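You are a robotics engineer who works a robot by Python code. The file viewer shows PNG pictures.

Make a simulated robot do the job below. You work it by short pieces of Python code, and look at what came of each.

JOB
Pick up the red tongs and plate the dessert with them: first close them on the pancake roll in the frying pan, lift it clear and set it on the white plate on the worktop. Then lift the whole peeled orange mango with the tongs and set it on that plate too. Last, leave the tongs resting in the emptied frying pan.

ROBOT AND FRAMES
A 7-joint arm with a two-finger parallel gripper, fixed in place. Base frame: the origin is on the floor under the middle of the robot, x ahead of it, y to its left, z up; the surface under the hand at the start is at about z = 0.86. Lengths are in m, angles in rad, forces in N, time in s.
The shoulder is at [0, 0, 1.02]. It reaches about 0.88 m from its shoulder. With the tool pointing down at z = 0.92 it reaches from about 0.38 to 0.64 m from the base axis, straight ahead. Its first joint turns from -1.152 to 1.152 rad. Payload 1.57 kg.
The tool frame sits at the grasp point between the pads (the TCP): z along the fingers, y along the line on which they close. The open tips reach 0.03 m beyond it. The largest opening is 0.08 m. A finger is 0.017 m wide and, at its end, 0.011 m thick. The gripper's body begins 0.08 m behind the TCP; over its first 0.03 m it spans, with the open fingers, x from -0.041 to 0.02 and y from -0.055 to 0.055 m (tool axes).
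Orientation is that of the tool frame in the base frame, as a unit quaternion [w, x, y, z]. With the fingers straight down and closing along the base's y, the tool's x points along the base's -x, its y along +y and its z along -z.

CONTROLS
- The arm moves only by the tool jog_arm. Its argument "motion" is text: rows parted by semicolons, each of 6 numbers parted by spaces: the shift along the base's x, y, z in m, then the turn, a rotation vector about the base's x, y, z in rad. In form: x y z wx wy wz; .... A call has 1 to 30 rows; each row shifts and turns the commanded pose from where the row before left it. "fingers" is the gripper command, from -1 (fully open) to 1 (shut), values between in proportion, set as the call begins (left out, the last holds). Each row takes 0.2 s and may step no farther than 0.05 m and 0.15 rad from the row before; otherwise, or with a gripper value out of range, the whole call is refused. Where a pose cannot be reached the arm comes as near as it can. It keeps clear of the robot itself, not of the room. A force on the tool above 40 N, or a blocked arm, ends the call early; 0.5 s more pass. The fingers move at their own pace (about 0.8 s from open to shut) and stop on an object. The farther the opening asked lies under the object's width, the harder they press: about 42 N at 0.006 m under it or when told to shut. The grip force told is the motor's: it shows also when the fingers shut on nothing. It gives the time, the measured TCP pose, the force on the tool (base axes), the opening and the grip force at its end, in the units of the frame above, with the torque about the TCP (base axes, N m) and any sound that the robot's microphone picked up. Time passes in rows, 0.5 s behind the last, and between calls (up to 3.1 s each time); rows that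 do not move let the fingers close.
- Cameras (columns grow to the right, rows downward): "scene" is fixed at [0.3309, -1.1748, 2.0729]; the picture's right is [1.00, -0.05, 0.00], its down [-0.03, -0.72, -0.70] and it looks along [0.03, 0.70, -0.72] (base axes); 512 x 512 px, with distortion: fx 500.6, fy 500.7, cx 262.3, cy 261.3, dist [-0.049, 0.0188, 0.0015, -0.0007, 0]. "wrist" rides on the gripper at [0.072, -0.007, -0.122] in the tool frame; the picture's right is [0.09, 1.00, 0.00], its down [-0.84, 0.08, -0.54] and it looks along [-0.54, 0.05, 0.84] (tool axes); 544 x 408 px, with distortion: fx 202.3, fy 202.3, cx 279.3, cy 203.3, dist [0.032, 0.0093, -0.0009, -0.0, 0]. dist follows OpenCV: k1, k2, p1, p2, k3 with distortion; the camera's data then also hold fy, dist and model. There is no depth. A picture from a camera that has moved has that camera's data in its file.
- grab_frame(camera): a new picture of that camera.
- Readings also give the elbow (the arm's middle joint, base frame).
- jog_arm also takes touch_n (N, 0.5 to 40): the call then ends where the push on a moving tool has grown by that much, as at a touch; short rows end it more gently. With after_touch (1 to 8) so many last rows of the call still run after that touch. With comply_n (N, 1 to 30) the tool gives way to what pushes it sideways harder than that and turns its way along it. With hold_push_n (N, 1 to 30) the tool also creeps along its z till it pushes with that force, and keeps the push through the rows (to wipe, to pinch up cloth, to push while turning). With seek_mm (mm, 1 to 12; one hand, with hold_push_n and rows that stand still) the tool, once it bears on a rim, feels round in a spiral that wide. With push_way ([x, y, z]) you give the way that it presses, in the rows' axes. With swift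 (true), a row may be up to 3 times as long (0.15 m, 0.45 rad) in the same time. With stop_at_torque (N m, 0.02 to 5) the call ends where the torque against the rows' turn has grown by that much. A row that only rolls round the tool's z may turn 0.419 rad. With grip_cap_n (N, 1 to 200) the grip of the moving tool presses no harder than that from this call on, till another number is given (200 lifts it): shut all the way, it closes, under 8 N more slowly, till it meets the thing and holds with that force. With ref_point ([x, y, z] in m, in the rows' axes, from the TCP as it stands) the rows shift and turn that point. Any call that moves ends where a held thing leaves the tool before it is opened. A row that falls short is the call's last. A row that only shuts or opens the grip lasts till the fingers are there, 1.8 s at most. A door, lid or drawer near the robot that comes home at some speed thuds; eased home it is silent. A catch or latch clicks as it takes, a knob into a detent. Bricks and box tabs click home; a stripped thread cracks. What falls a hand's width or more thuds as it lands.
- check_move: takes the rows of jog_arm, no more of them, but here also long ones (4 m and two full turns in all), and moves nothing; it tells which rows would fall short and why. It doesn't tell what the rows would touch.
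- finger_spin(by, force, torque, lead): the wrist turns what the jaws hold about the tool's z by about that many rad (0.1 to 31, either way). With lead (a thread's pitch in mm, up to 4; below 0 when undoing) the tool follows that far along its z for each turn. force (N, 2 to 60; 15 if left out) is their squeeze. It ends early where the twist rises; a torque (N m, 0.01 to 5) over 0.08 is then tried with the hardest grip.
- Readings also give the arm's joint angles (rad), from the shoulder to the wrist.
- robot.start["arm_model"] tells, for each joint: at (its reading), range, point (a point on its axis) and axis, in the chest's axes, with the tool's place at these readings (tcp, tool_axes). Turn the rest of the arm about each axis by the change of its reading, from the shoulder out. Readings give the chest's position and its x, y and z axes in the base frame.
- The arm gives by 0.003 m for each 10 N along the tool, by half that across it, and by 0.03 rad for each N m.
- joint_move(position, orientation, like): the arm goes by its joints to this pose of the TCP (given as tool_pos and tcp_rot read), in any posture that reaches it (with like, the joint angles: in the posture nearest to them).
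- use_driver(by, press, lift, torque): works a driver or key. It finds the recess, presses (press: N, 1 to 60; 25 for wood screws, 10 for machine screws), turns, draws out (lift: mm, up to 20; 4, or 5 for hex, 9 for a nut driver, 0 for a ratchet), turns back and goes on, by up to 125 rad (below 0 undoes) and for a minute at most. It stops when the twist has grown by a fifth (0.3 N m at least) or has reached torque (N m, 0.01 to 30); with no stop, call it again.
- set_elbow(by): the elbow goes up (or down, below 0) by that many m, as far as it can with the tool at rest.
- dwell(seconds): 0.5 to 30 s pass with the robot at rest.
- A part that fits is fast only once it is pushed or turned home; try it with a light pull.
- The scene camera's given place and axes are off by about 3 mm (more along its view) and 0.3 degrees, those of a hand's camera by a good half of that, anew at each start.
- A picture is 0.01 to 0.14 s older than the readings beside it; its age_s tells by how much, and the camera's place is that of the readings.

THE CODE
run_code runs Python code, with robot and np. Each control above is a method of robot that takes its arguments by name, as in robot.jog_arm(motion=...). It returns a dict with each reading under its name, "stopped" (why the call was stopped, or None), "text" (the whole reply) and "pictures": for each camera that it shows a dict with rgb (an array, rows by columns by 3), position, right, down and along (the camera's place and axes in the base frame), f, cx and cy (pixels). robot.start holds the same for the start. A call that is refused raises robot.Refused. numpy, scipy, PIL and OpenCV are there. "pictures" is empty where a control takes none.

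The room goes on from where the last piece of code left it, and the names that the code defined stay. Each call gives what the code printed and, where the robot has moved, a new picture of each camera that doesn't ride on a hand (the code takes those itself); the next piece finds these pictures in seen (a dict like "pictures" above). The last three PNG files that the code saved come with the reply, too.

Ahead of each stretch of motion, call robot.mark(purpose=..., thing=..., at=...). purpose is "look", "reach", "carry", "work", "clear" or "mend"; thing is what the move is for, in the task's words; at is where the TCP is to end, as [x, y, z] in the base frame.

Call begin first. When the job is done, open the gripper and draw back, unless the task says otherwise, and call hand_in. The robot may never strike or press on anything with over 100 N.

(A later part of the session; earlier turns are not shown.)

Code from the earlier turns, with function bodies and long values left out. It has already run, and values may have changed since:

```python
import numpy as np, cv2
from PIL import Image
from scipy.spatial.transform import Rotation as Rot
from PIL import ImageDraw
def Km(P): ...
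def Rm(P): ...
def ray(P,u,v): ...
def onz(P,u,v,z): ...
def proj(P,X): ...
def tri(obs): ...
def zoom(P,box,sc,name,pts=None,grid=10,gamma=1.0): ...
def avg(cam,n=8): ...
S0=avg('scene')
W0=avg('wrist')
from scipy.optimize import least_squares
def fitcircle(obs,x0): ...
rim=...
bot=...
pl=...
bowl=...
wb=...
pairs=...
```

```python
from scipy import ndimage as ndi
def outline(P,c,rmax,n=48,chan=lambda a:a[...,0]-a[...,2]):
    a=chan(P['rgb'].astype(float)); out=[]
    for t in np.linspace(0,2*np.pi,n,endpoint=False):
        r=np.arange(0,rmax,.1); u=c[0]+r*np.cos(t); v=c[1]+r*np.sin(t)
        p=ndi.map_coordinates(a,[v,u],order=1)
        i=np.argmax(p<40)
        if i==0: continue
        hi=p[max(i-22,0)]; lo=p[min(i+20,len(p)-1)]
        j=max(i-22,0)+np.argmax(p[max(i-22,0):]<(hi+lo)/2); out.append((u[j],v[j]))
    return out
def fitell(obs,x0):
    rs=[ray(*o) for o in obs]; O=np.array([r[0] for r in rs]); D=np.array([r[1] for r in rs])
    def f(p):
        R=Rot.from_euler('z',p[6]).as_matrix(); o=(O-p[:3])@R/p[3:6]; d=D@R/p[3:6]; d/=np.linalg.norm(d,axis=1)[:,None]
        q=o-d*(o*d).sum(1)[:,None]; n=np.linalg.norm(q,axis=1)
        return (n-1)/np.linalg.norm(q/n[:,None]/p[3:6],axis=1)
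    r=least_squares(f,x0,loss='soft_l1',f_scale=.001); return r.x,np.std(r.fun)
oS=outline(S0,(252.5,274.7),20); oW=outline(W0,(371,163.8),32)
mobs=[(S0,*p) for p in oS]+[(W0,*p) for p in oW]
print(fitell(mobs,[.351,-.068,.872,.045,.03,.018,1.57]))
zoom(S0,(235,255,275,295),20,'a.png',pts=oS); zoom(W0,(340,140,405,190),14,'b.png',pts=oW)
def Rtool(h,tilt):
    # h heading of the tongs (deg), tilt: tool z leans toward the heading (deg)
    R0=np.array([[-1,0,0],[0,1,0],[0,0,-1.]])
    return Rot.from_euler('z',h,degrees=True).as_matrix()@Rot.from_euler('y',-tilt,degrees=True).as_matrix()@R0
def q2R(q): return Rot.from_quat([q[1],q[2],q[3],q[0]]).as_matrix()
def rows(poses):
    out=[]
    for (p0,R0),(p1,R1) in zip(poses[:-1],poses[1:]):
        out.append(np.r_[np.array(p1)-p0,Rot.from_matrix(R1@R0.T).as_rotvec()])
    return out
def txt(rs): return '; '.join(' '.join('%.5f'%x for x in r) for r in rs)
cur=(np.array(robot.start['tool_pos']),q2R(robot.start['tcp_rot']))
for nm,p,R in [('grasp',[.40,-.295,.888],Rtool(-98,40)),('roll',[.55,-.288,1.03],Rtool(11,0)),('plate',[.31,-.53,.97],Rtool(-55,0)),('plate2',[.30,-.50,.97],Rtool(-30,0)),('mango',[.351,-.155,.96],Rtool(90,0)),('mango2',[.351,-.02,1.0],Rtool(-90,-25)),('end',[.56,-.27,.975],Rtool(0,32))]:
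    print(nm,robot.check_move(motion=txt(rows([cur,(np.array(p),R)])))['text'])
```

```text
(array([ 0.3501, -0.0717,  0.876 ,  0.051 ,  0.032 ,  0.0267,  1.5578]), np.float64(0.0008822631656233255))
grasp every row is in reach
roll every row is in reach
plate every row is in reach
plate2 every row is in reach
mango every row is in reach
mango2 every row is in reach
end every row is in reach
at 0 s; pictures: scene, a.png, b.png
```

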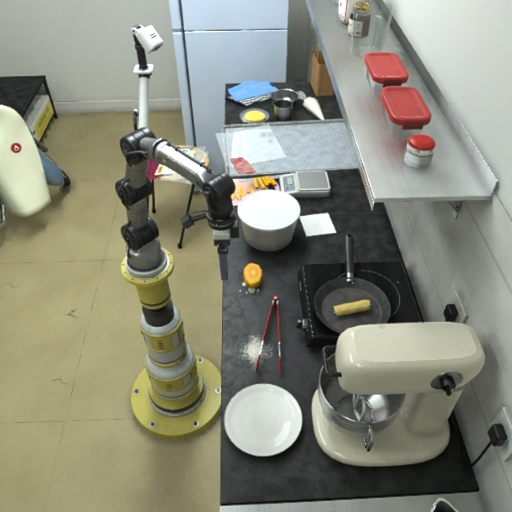

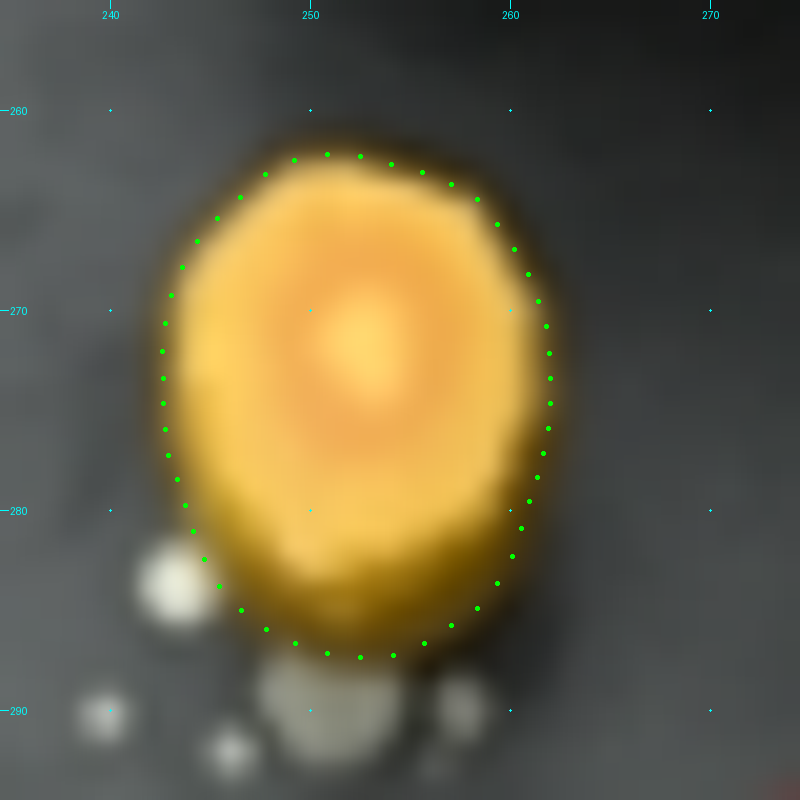

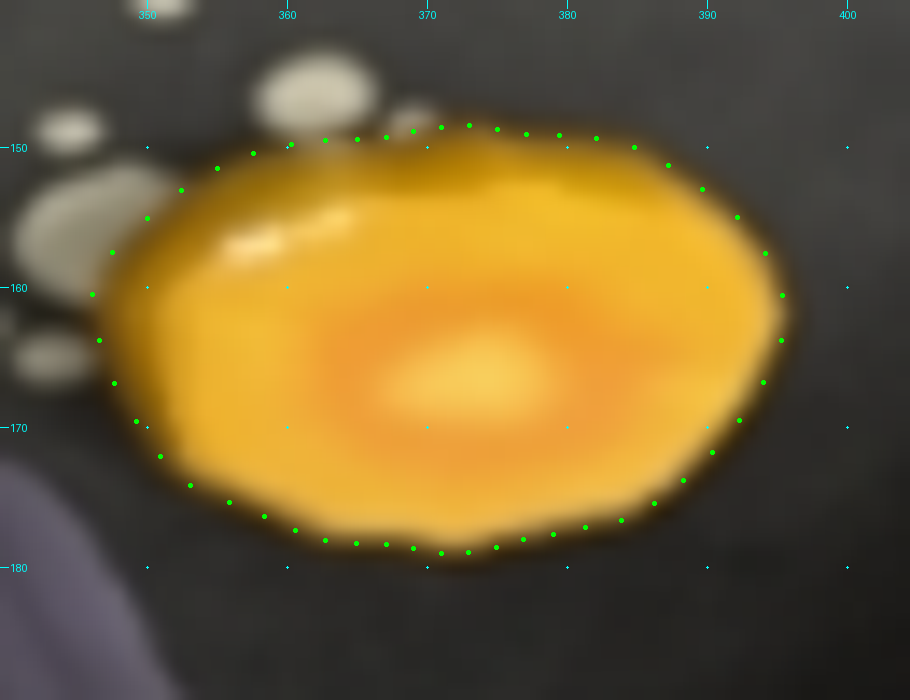

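```python
from scipy.spatial.transform import RotationSpline
from scipy.interpolate import CubicSpline, PchipInterpolator
cmd=[np.array(robot.start['tool_pos']),q2R(robot.start['tcp_rot'])]
def fing(w): return float(np.clip(1-2*w/0.08,-1,1))
def plan(ways,vl=.035,va=.12,minrows=2):
    # ways: list of (x,y,z,heading,tilt); smooth path through them
    W=np.array(ways,float)
    seg=np.maximum(np.linalg.norm(np.diff(W[:,:3],axis=0),axis=1)/vl,np.radians(np.linalg.norm(np.diff(W[:,3:],axis=0),axis=1))/va)
    s=np.r_[0,np.cumsum(seg)]; f=PchipInterpolator(s,W)
    ss=np.linspace(0,s[-1],400); Q=f(ss)
    ds=np.maximum(np.linalg.norm(np.diff(Q[:,:3],axis=0),axis=1)/vl,np.radians(np.linalg.norm(np.diff(Q[:,3:],axis=0),axis=1))/va)
    L=np.r_[0,np.cumsum(ds)]
    n=max(minrows,int(np.ceil(L[-1]+1.9)))
    wts=np.minimum(1,np.minimum(np.arange(1,n+1),np.arange(n,0,-1))/3.); t=np.cumsum(wts)/wts.sum()*L[-1]
    return [(q[:3],Rtool(q[3],q[4])) for q in f(np.interp(t,L,ss))]
def show(r):
    print({k:r[k] for k in('stopped','time','tool_pos','tcp_rot','ft_force','ft_torque','gripper_width','finger_force','joint angles') if k in r})
last=None
def run(poses,**kw):
    global cmd,last
    m=txt(rows([tuple(cmd)]+poses))
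    c=robot.check_move(motion=m)['text']
    if 'every row' not in c: print('CHECK',c); return None
    r=robot.jog_arm(motion=m,**kw); last=r
    if r['stopped']: cmd=[np.array(r['tool_pos']),q2R(r['tcp_rot'])]
    else: cmd=[np.array(poses[-1][0]),poses[-1][1]]
    print(r['text']); print('err',np.array(r['tool_pos'])-poses[-1][0],Rot.from_matrix(q2R(r['tcp_rot'])@poses[-1][1].T).as_rotvec())
    return r
pre=[.4065,-.255,.965,-98,40]
robot.mark(purpose='reach',thing='red tongs',at=[.401,-.294,.889])
r=run(plan([[.2745,-.2756,1.1708,0,0],pre]),fingers=fing(.07))
W1=avg('wrist');S1=avg('scene');r1=r
zoom(W1,(0,0,544,408),3,'a.png',grid=20,gamma=.8)
zoom(S1,(220,200,340,390),7,'b.png',gamma=.8)
```

```text
time: 4.1
tool_pos: [0.405, -0.2544, 0.9644]
tcp_rot: [0.225, 0.706, 0.619, -0.259]
ft_force: [-0.2, -1.2, -0.3]
ft_torque: [0.02, -0.01, 0.0]
gripper_width: 0.0701
finger_force: 0.0
joint angles: [0.26, 0.237, 0.607, 1.438, -0.885, 0.976, 2.004]
elbow: [0.1934, -0.0491, 1.2992]
joints allow a turn about the tool's z of: [1.047, -5.061]
chest position: [-0.0004, -0.0001, 1.0202]
chest axes: [[1.0, 0.0, 0.0], [0.0, 1.0, 0.0], [0.0, 0.0, 1.0]]
err [-0.0015  0.0006 -0.0006] [-0.0021  0.0033  0.0074]
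at 4 s; pictures: scene, a.png, b.png
```

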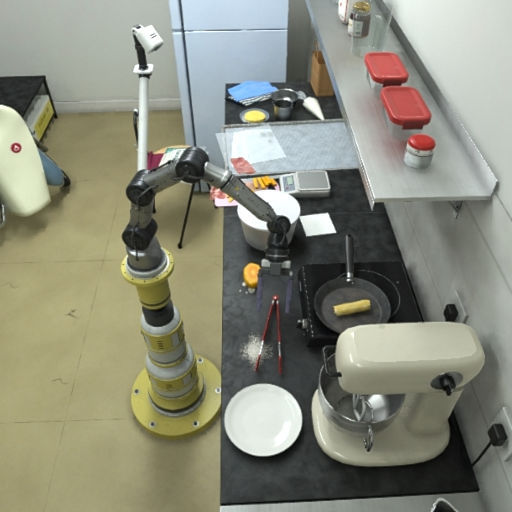

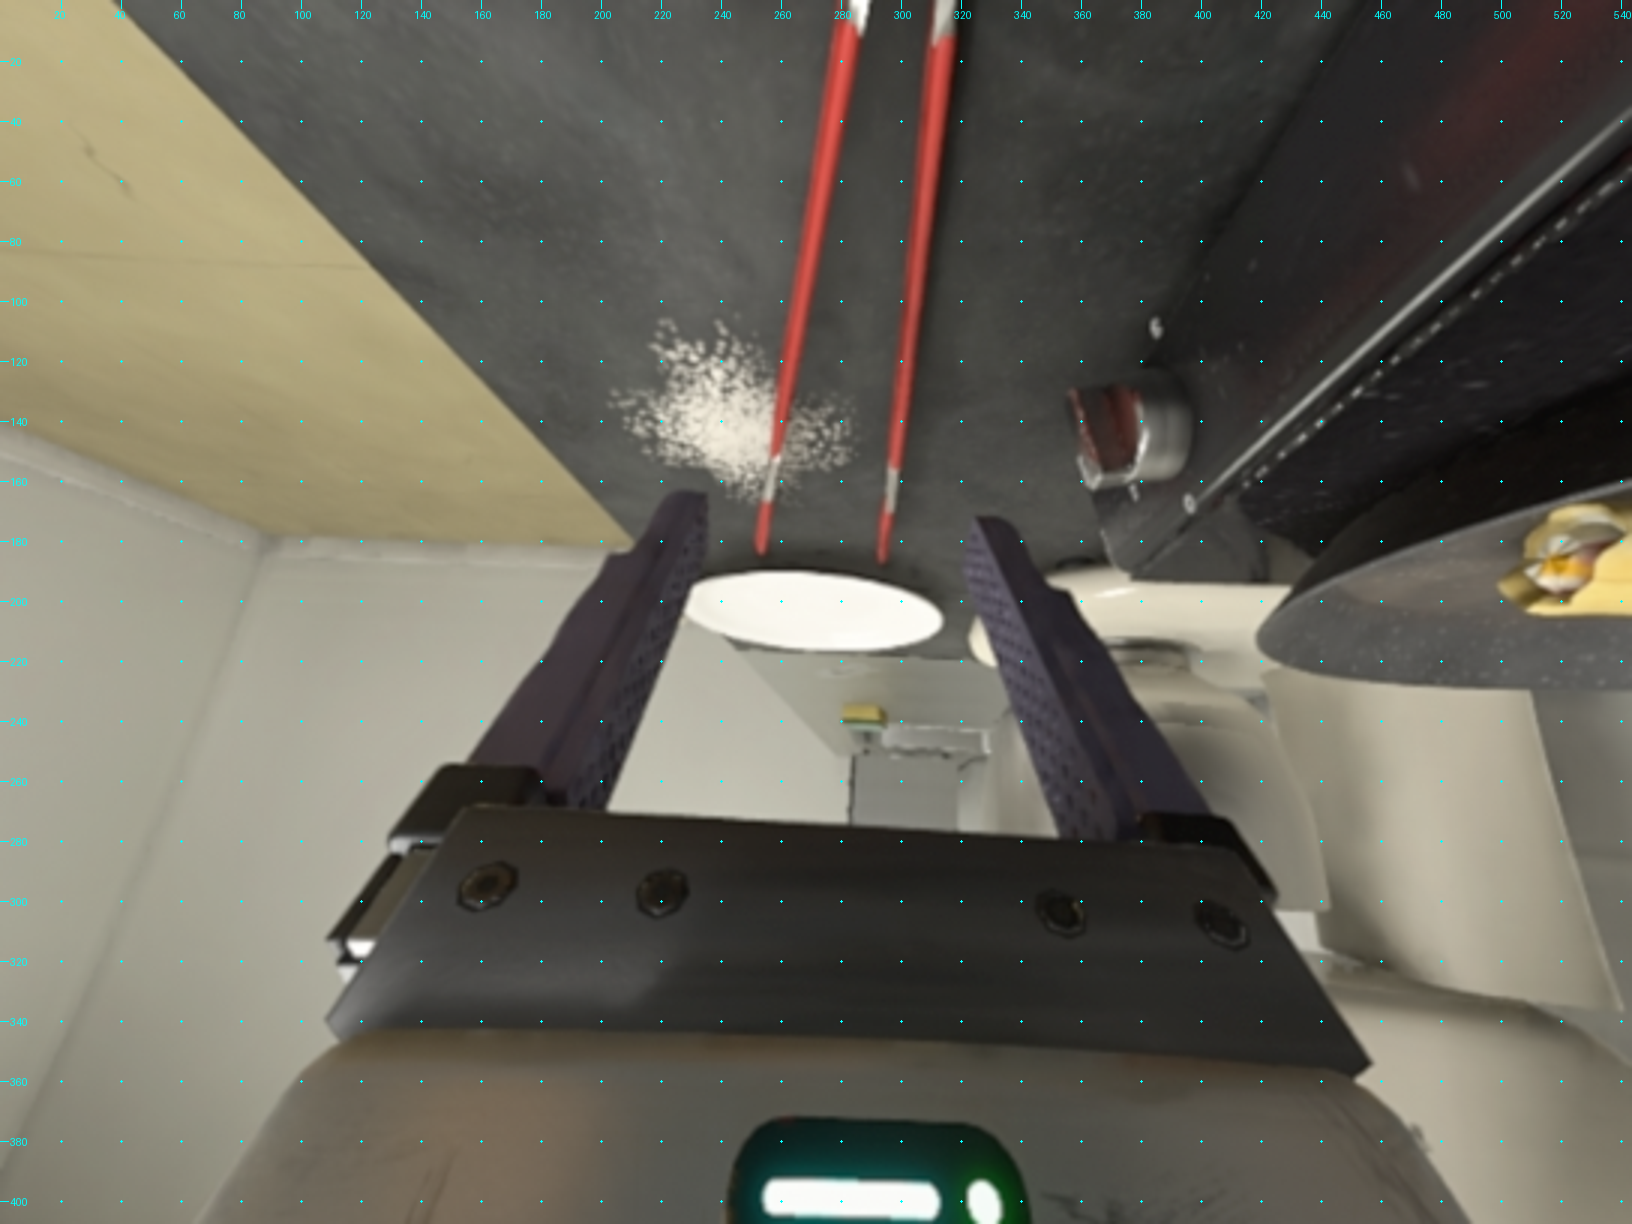

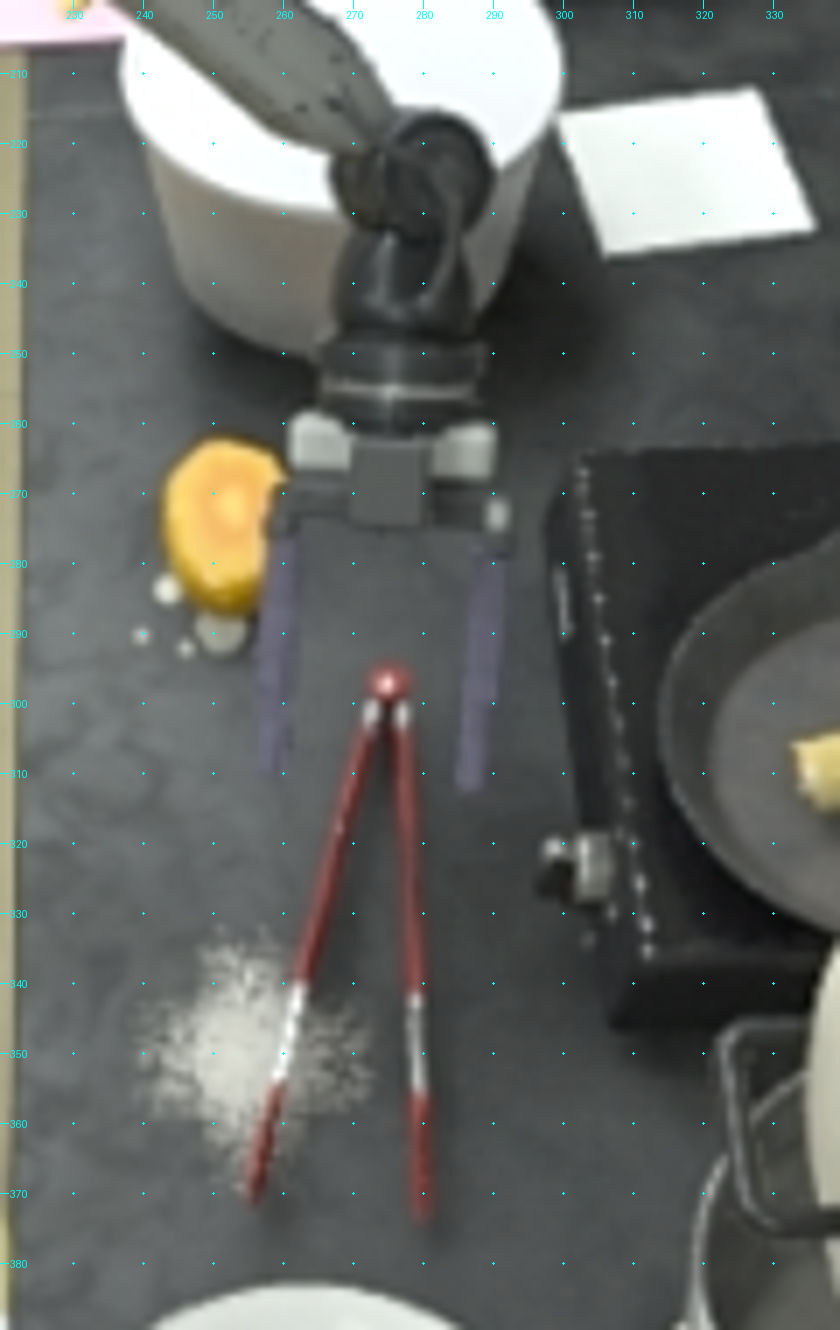

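```python
zoom(W1,(235,125,315,200),14,'a.png',gamma=.8)
zoom(W1,(260,0,335,50),14,'b.png',gamma=.8)
zoom(W1,(410,140,544,240),9,'c.png',gamma=.8)
T={'Lend':((262.5,340),(248.5,162.8),(257.7,151.5)),'Rend':((278.8,341.3),(244.5,182),(297.3,155.3)),'Lhead':((259.3,354.2),(227.5,155),(255,166.7)),'Ltip':((255.3,372),(200.3,147.5),(253,184)),'Rtip':((280,374),(200,176),(293.3,187)),'Lst':((272,303.7),(309,184),(283,11)),'Rst':((277,304),(307,189.5),(313,14))}
for k,(a,b,c) in T.items(): print(k,*tri([(S0,*a),(W0,*b),(W1,*c)]),*tri([(W0,*b),(W1,*c)]))
for z in (.855,.858,.861): print(z,onz(W1,100,66,z),onz(W1,180,150,z),onz(W0,240,96.5,z),onz(W0,300,103.5,z),onz(S0,222,310,z))
print(tri([(W0,264.5,212),(W1,362,158)]))
```

```text
Lend [ 0.3697 -0.3338  0.8806] [0.0012, 0.0005, 0.0009] [ 0.369  -0.3333  0.8814] [0.0, 0.0]
Rend [ 0.4168 -0.3416  0.8806] [0.0008, 0.0008, 0.0001] [ 0.4166 -0.3422  0.88  ] [0.0002, 0.0002]
Lhead [ 0.3582 -0.3789  0.8772] [0.0017, 0.0011, 0.0013] [ 0.3572 -0.3777  0.8786] [0.0003, 0.0003]
Ltip [ 0.3455 -0.4351  0.8793] [0.0029, 0.0032, 0.0028] [ 0.3449 -0.4305  0.8835] [0.0002, 0.0002]
Rtip [ 0.4128 -0.4445  0.8781] [0.0024, 0.0033, 0.0027] [ 0.4112 -0.4401  0.882 ] [0.0014, 0.0014]
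Lst [ 0.4067 -0.1971  0.8789] [0.0019, 0.0024, 0.0012] [ 0.4062 -0.1957  0.8825] [0.0006, 0.0006]
Rst [ 0.4222 -0.199   0.8783] [0.0016, 0.002, 0.0007] [ 0.4217 -0.1979  0.8813] [0.0002, 0.0002]
0.855 [ 0.2446 -0.2491  0.855 ] [ 0.2424 -0.3777  0.855 ] [ 0.2485 -0.3533  0.855 ] [ 0.2497 -0.2377  0.855 ] [ 0.2516 -0.1979  0.855 ]
0.858 [ 0.2479 -0.2466  0.858 ] [ 0.2457 -0.3728  0.858 ] [ 0.2482 -0.3528  0.858 ] [ 0.2493 -0.238   0.858 ] [ 0.2518 -0.2003  0.858 ]
0.861 [ 0.2512 -0.2442  0.861 ] [ 0.249  -0.3679  0.861 ] [ 0.2478 -0.3523  0.861 ] [ 0.249  -0.2384  0.861 ] [ 0.252  -0.2027  0.861 ]
(array([ 0.4752, -0.292 ,  0.9107]), [0.0012, 0.0012])
at 4 s; pictures: a.png, b.png, c.png
```

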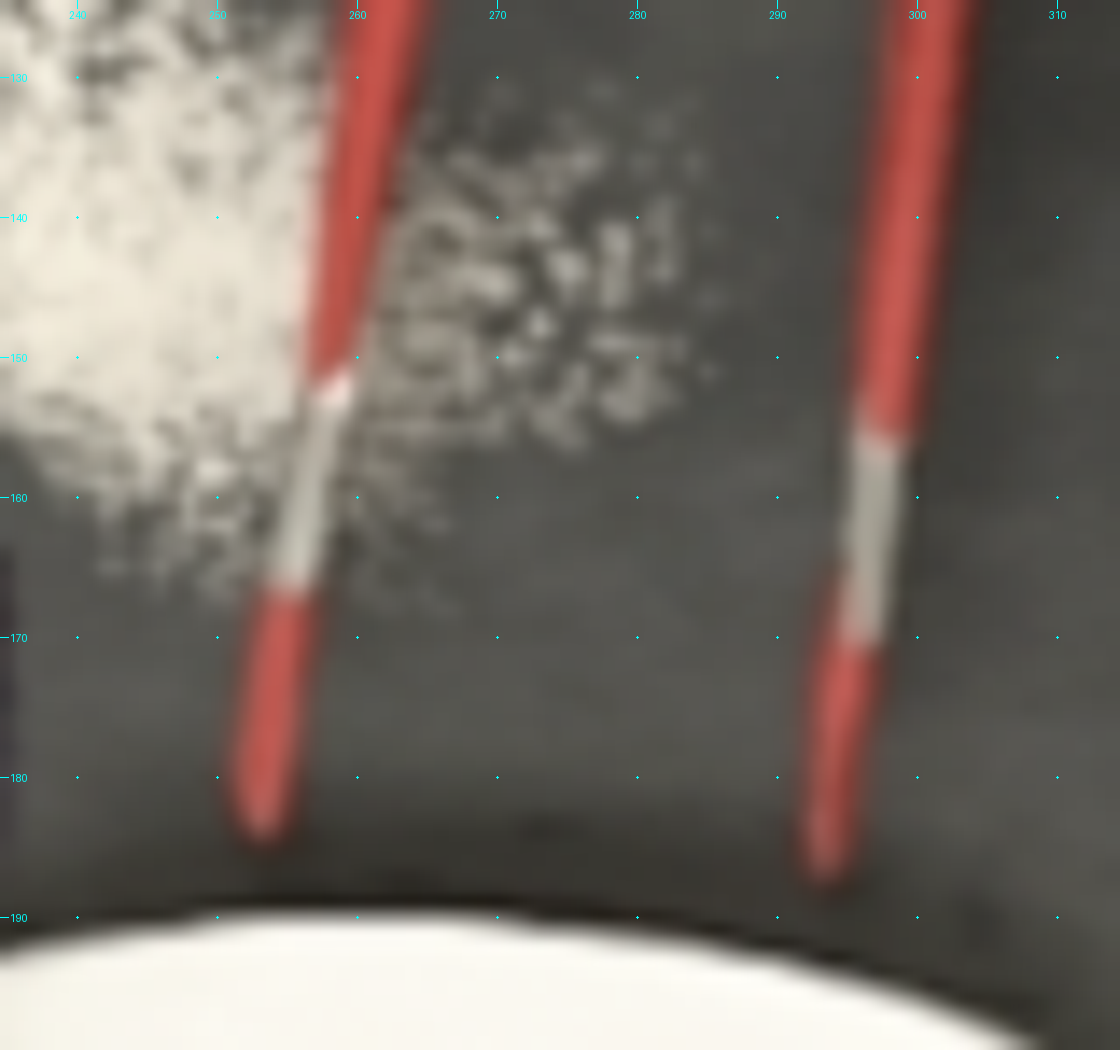

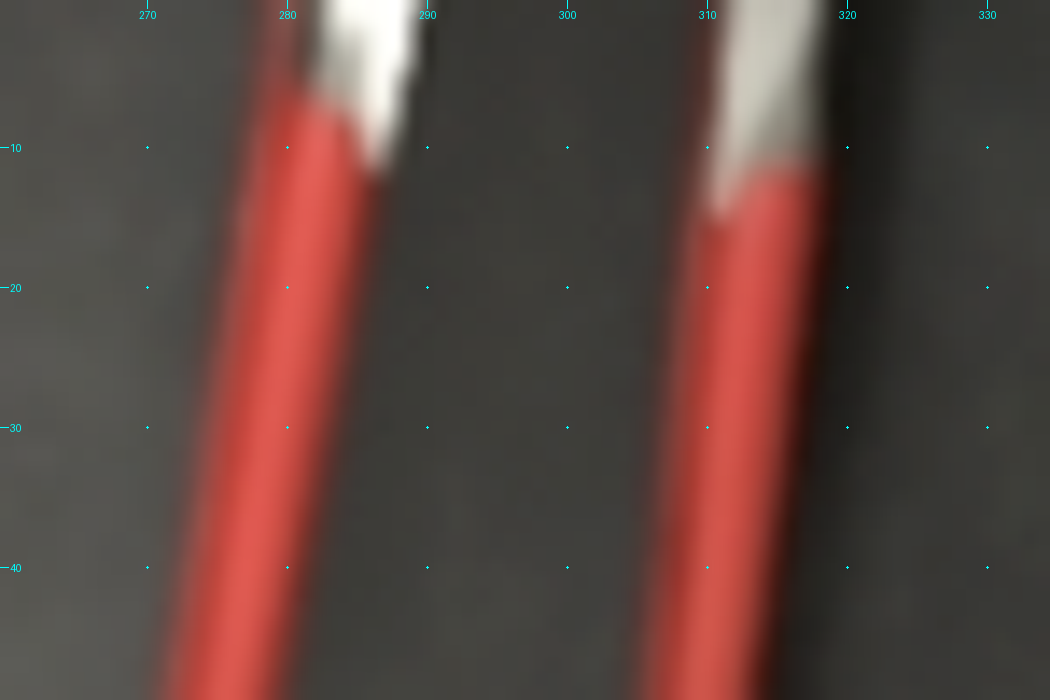

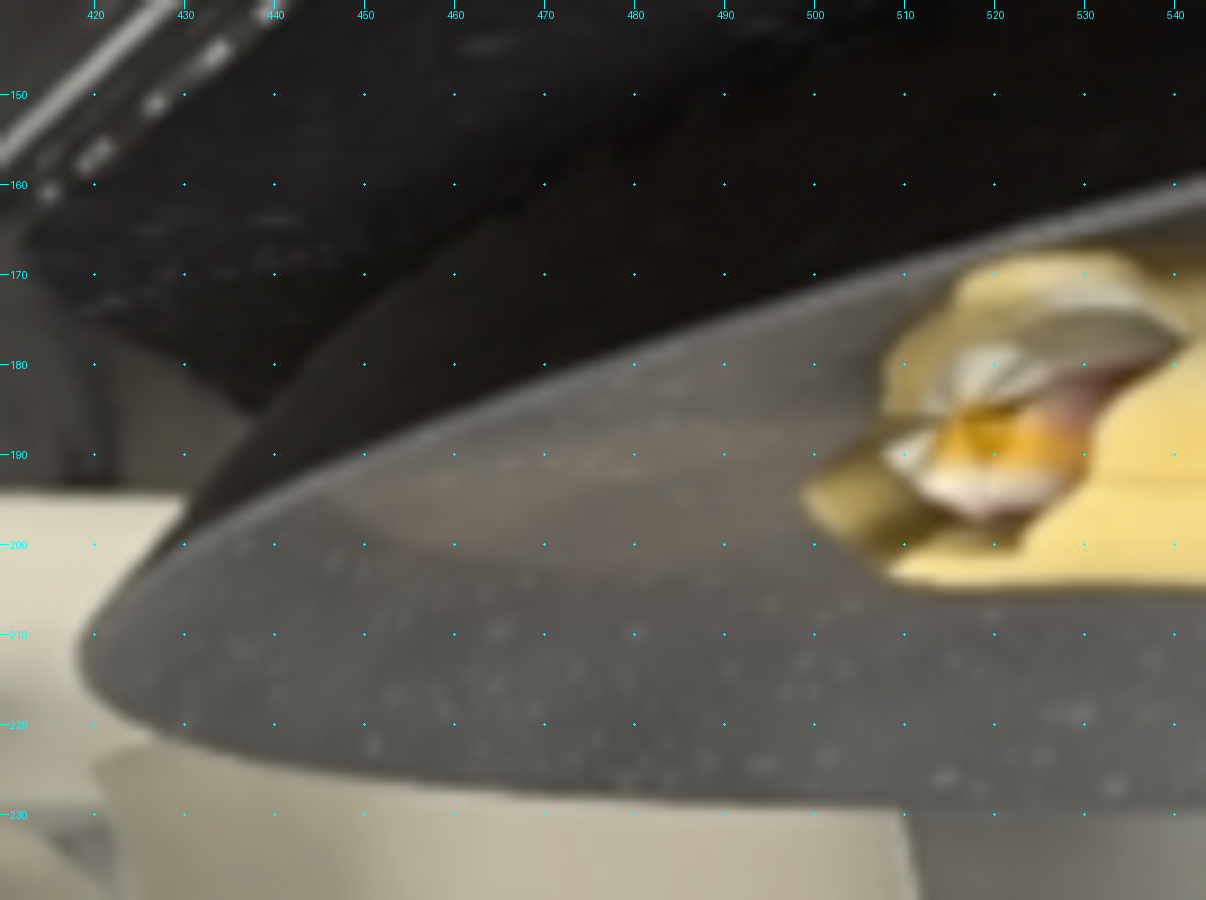

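```python
g=[.4005,-.290,.8905,-98.6,30]
robot.mark(purpose='reach',thing='red tongs',at=g[:3])
g1=[.4005,-.290,.900,-98.6,30]
r=run(plan([pre,g1],vl=.025),fingers=fing(.060))
r=run([(np.array(g[:3]),Rtool(*g[3:]))],touch_n=3)
W2=avg('wrist');r2=r
zoom(W2,(140,0,420,290),5,'a.png',grid=20,gamma=.8)
```

```text
time: 5.5
tool_pos: [0.4004, -0.2894, 0.8978]
tcp_rot: [0.168, 0.73, 0.632, -0.197]
ft_force: [-0.6, -0.2, -0.1]
ft_torque: [-0.02, 0.03, -0.06]
gripper_width: 0.06
finger_force: 0.0
joint angles: [0.408, 0.342, 0.621, 1.403, -0.757, 0.785, 1.857]
elbow: [0.2097, -0.0906, 1.2762]
joints allow a turn about the tool's z of: [1.222, -4.887]
chest position: [-0.0004, -0.0001, 1.0202]
chest axes: [[1.0, 0.0, 0.0], [0.0, 1.0, 0.0], [0.0, 0.0, 1.0]]
err [-0.0001  0.0006 -0.0022] [0.0002 0.0037 0.0054]
time: 6.7
tool_pos: [0.4008, -0.2888, 0.8896]
tcp_rot: [0.169, 0.73, 0.632, -0.197]
ft_force: [-0.3, -0.7, 0.3]
ft_torque: [0.02, -0.02, 0.01]
gripper_width: 0.06
finger_force: 0.0
joint angles: [0.407, 0.349, 0.634, 1.401, -0.77, 0.773, 1.876]
elbow: [0.2137, -0.0901, 1.2699]
joints allow a turn about the tool's z of: [1.222, -4.887]
chest position: [-0.0004, -0.0001, 1.0202]
chest axes: [[1.0, 0.0, 0.0], [0.0, 1.0, 0.0], [0.0, 0.0, 1.0]]
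stopped in row 1: the force on the tool changed by as much as was asked; the commanded pose now lies on the row's line, as far along as the tool got
err [ 0.0003  0.0012 -0.0009] [-0.0013  0.0025  0.0058]
at 7 s; pictures: scene, a.png
```

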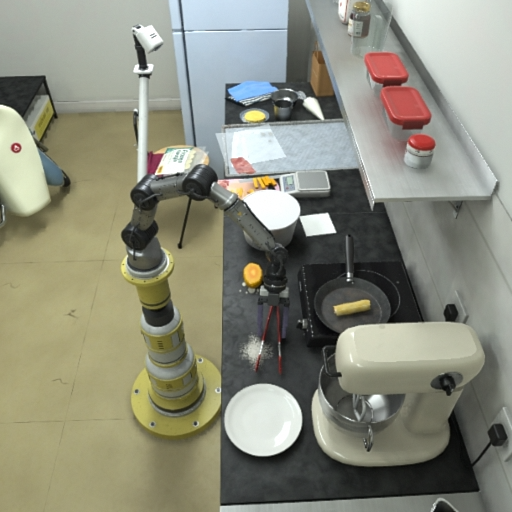

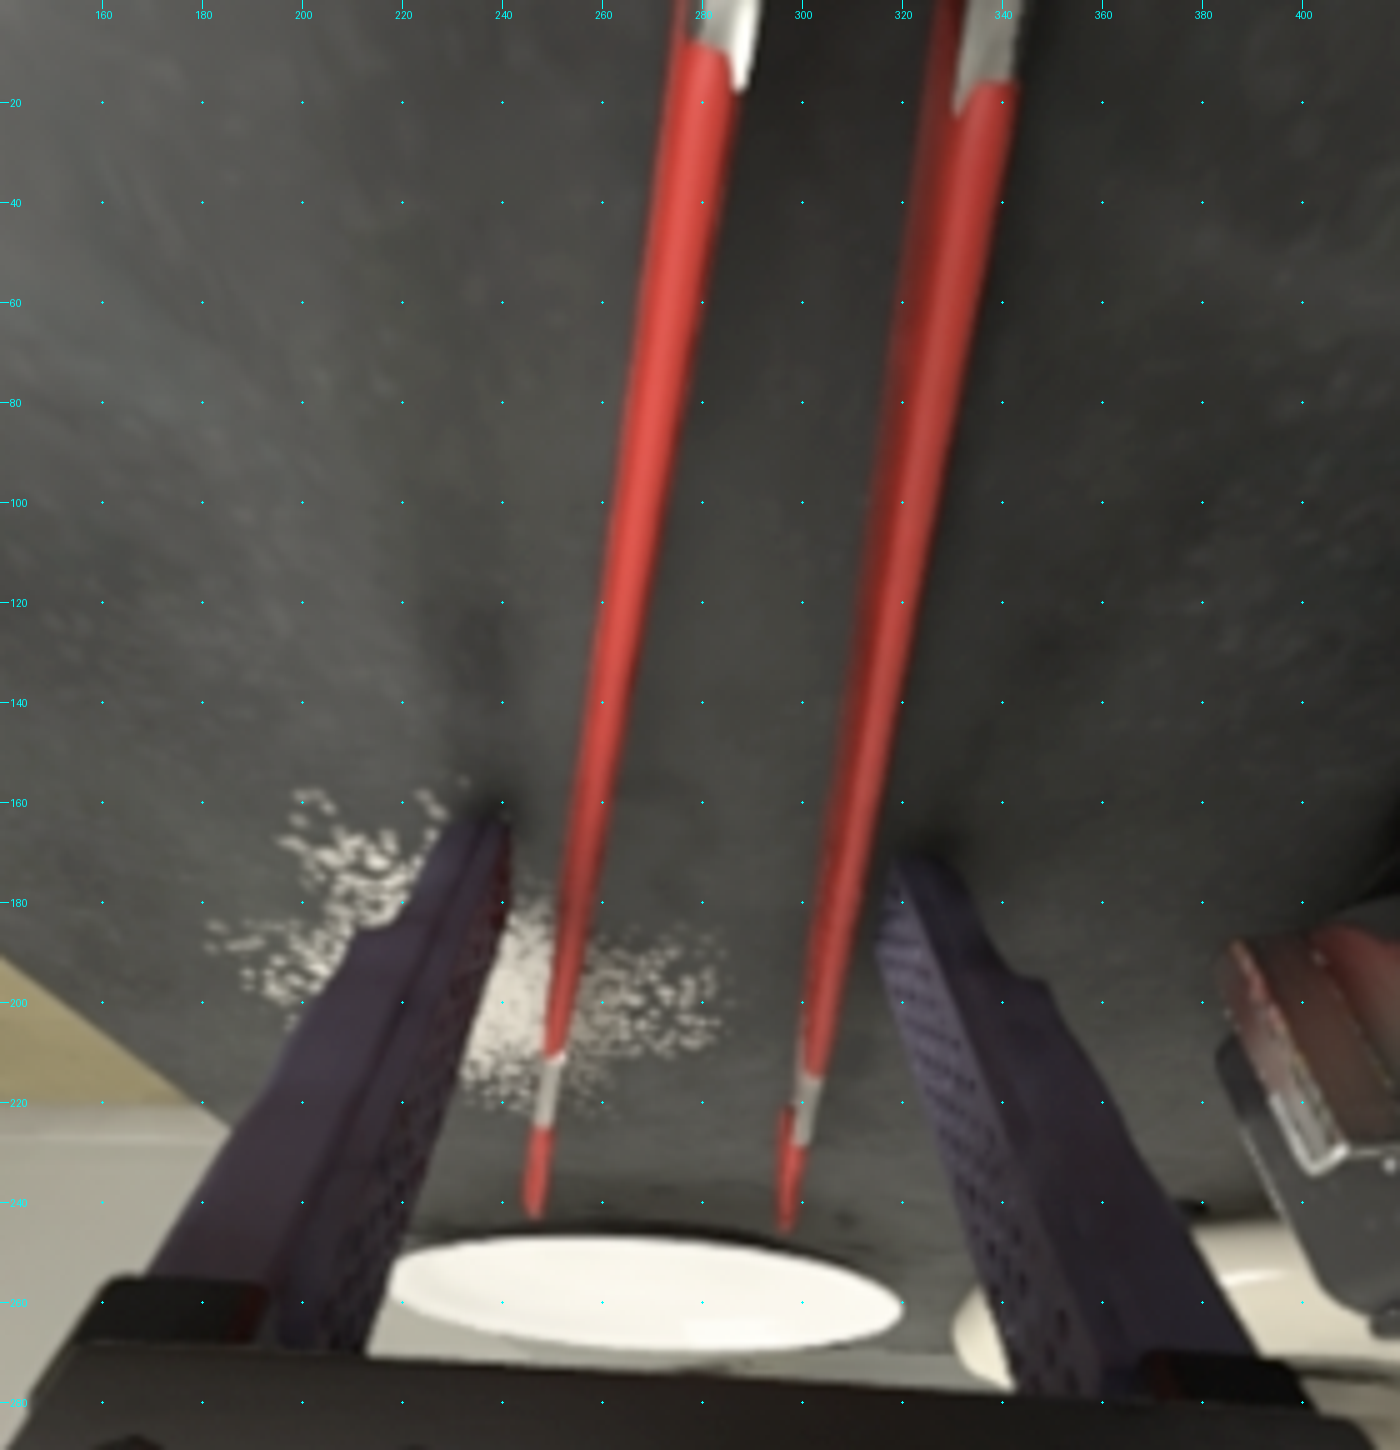

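```python
cmd=[np.array([.4005,-.290,.8905]),Rtool(-98.6,30)]
g=[.4005,-.290,.8912,-98.6,30]
P=(np.array(g[:3]),Rtool(*g[3:]))
r=run([P,P,P],fingers=fing(.043),grip_cap_n=20)
W3=avg('wrist');r3=r;S3=avg('scene')
zoom(W3,(140,0,420,290),5,'a.png',grid=20,gamma=.8)
zoom(S3,(230,250,320,390),9,'b.png',gamma=.8)
```

```text
time: 9.0
tool_pos: [0.4007, -0.2888, 0.8899]
tcp_rot: [0.169, 0.73, 0.632, -0.198]
ft_force: [-0.2, 0.1, -2.1]
mean force: [-0.66, 0.08, -0.36]
ft_torque: [0.01, -0.03, 0.02]
gripper_width: 0.0417
finger_force: 2.2
joint angles: [0.407, 0.347, 0.634, 1.401, -0.768, 0.773, 1.874]
elbow: [0.2156, -0.0935, 1.2729]
joints allow a turn about the tool's z of: [1.222, -4.887]
chest position: [-0.0004, -0.0001, 1.0202]
chest axes: [[1.0, 0.0, 0.0], [0.0, 1.0, 0.0], [0.0, 0.0, 1.0]]
err [ 0.0002  0.0012 -0.0013] [-0.0025  0.0039  0.0055]
at 9 s; pictures: scene, a.png, b.png
```

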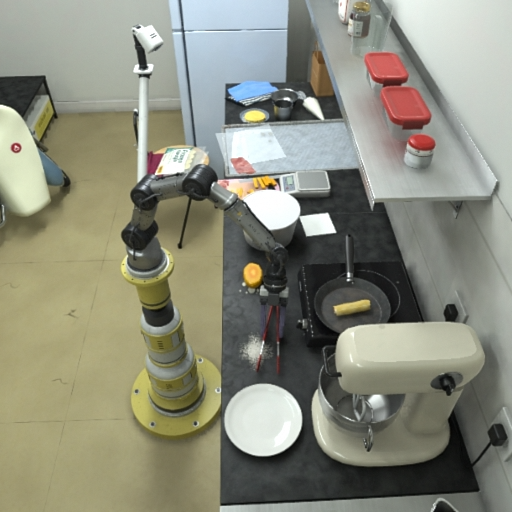

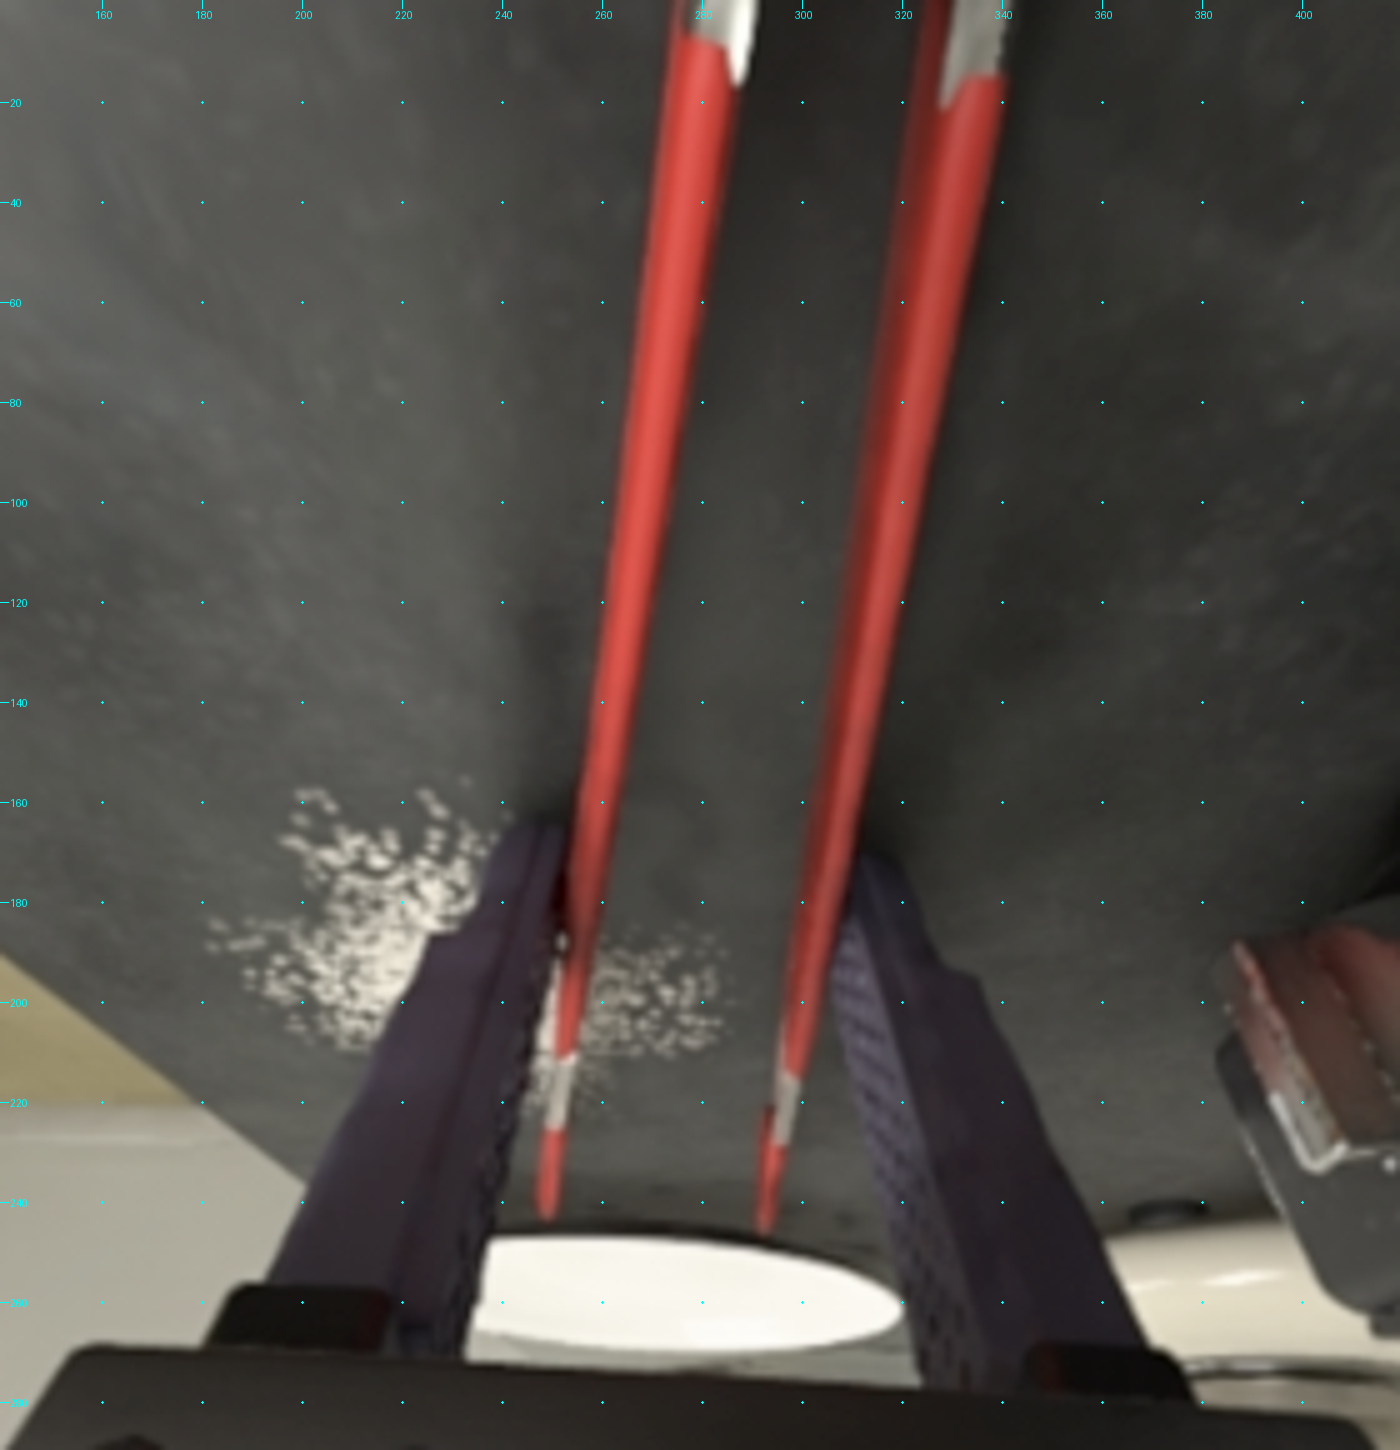

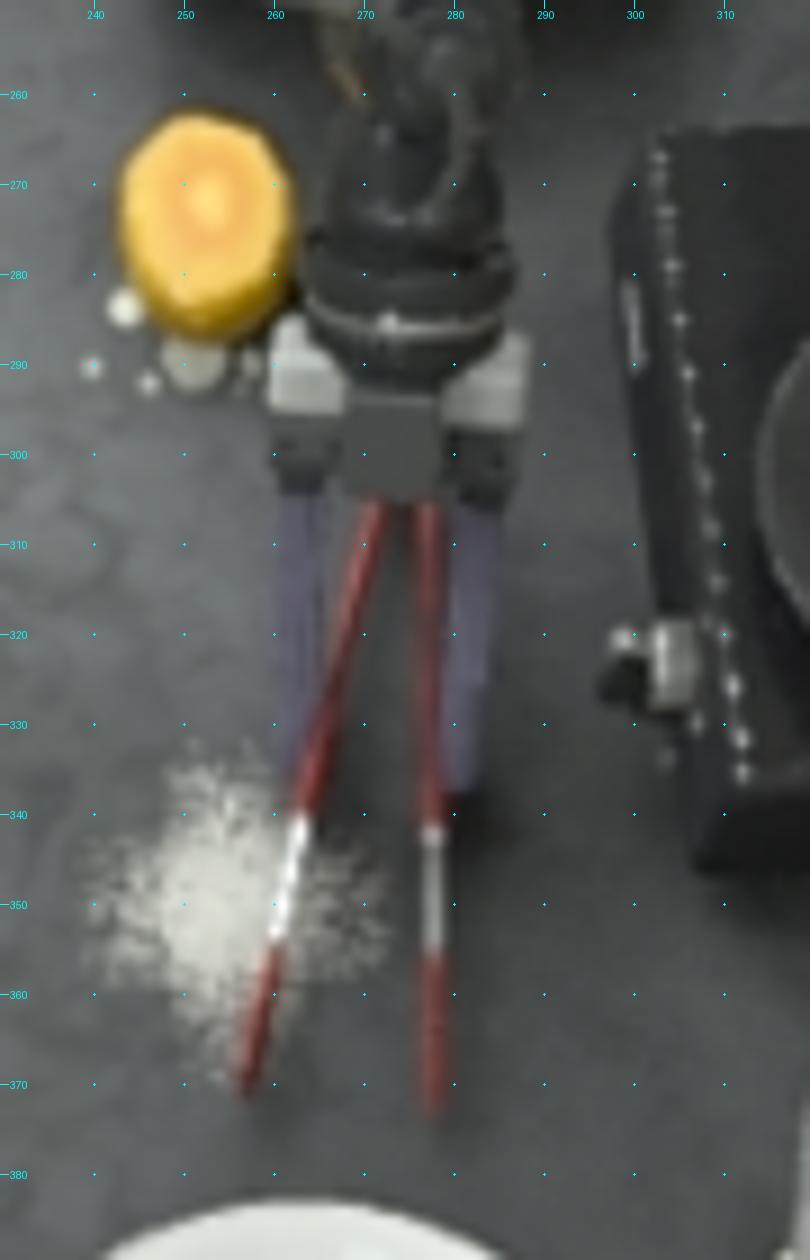

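```python
up=[.402,-.290,.965,-98.6,28]
robot.mark(purpose='carry',thing='red tongs',at=[.515,-.293,1.06])
r=run(plan([g,up],vl=.02))
W4=avg('wrist');r4=r;S4=avg('scene')
zoom(W4,(140,0,420,290),5,'a.png',grid=20,gamma=.8)
zoom(S4,(230,250,320,390),9,'b.png',gamma=.8)
```

```text
time: 10.4
tool_pos: [0.4007, -0.2902, 0.9658]
tcp_rot: [0.157, 0.733, 0.636, -0.184]
ft_force: [-0.3, 0.2, -1.3]
ft_torque: [0.04, 0.0, 0.01]
gripper_width: 0.0417
finger_force: 1.5
joint angles: [0.422, 0.281, 0.515, 1.395, -0.613, 0.908, 1.665]
elbow: [0.1848, -0.0827, 1.3051]
joints allow a turn about the tool's z of: [1.396, -4.712]
chest position: [-0.0004, -0.0001, 1.0202]
chest axes: [[1.0, 0.0, 0.0], [0.0, 1.0, 0.0], [0.0, 0.0, 1.0]]
err [-0.0013 -0.0002  0.0008] [0.0007 0.0038 0.0077]
at 10 s; pictures: scene, a.png, b.png
```

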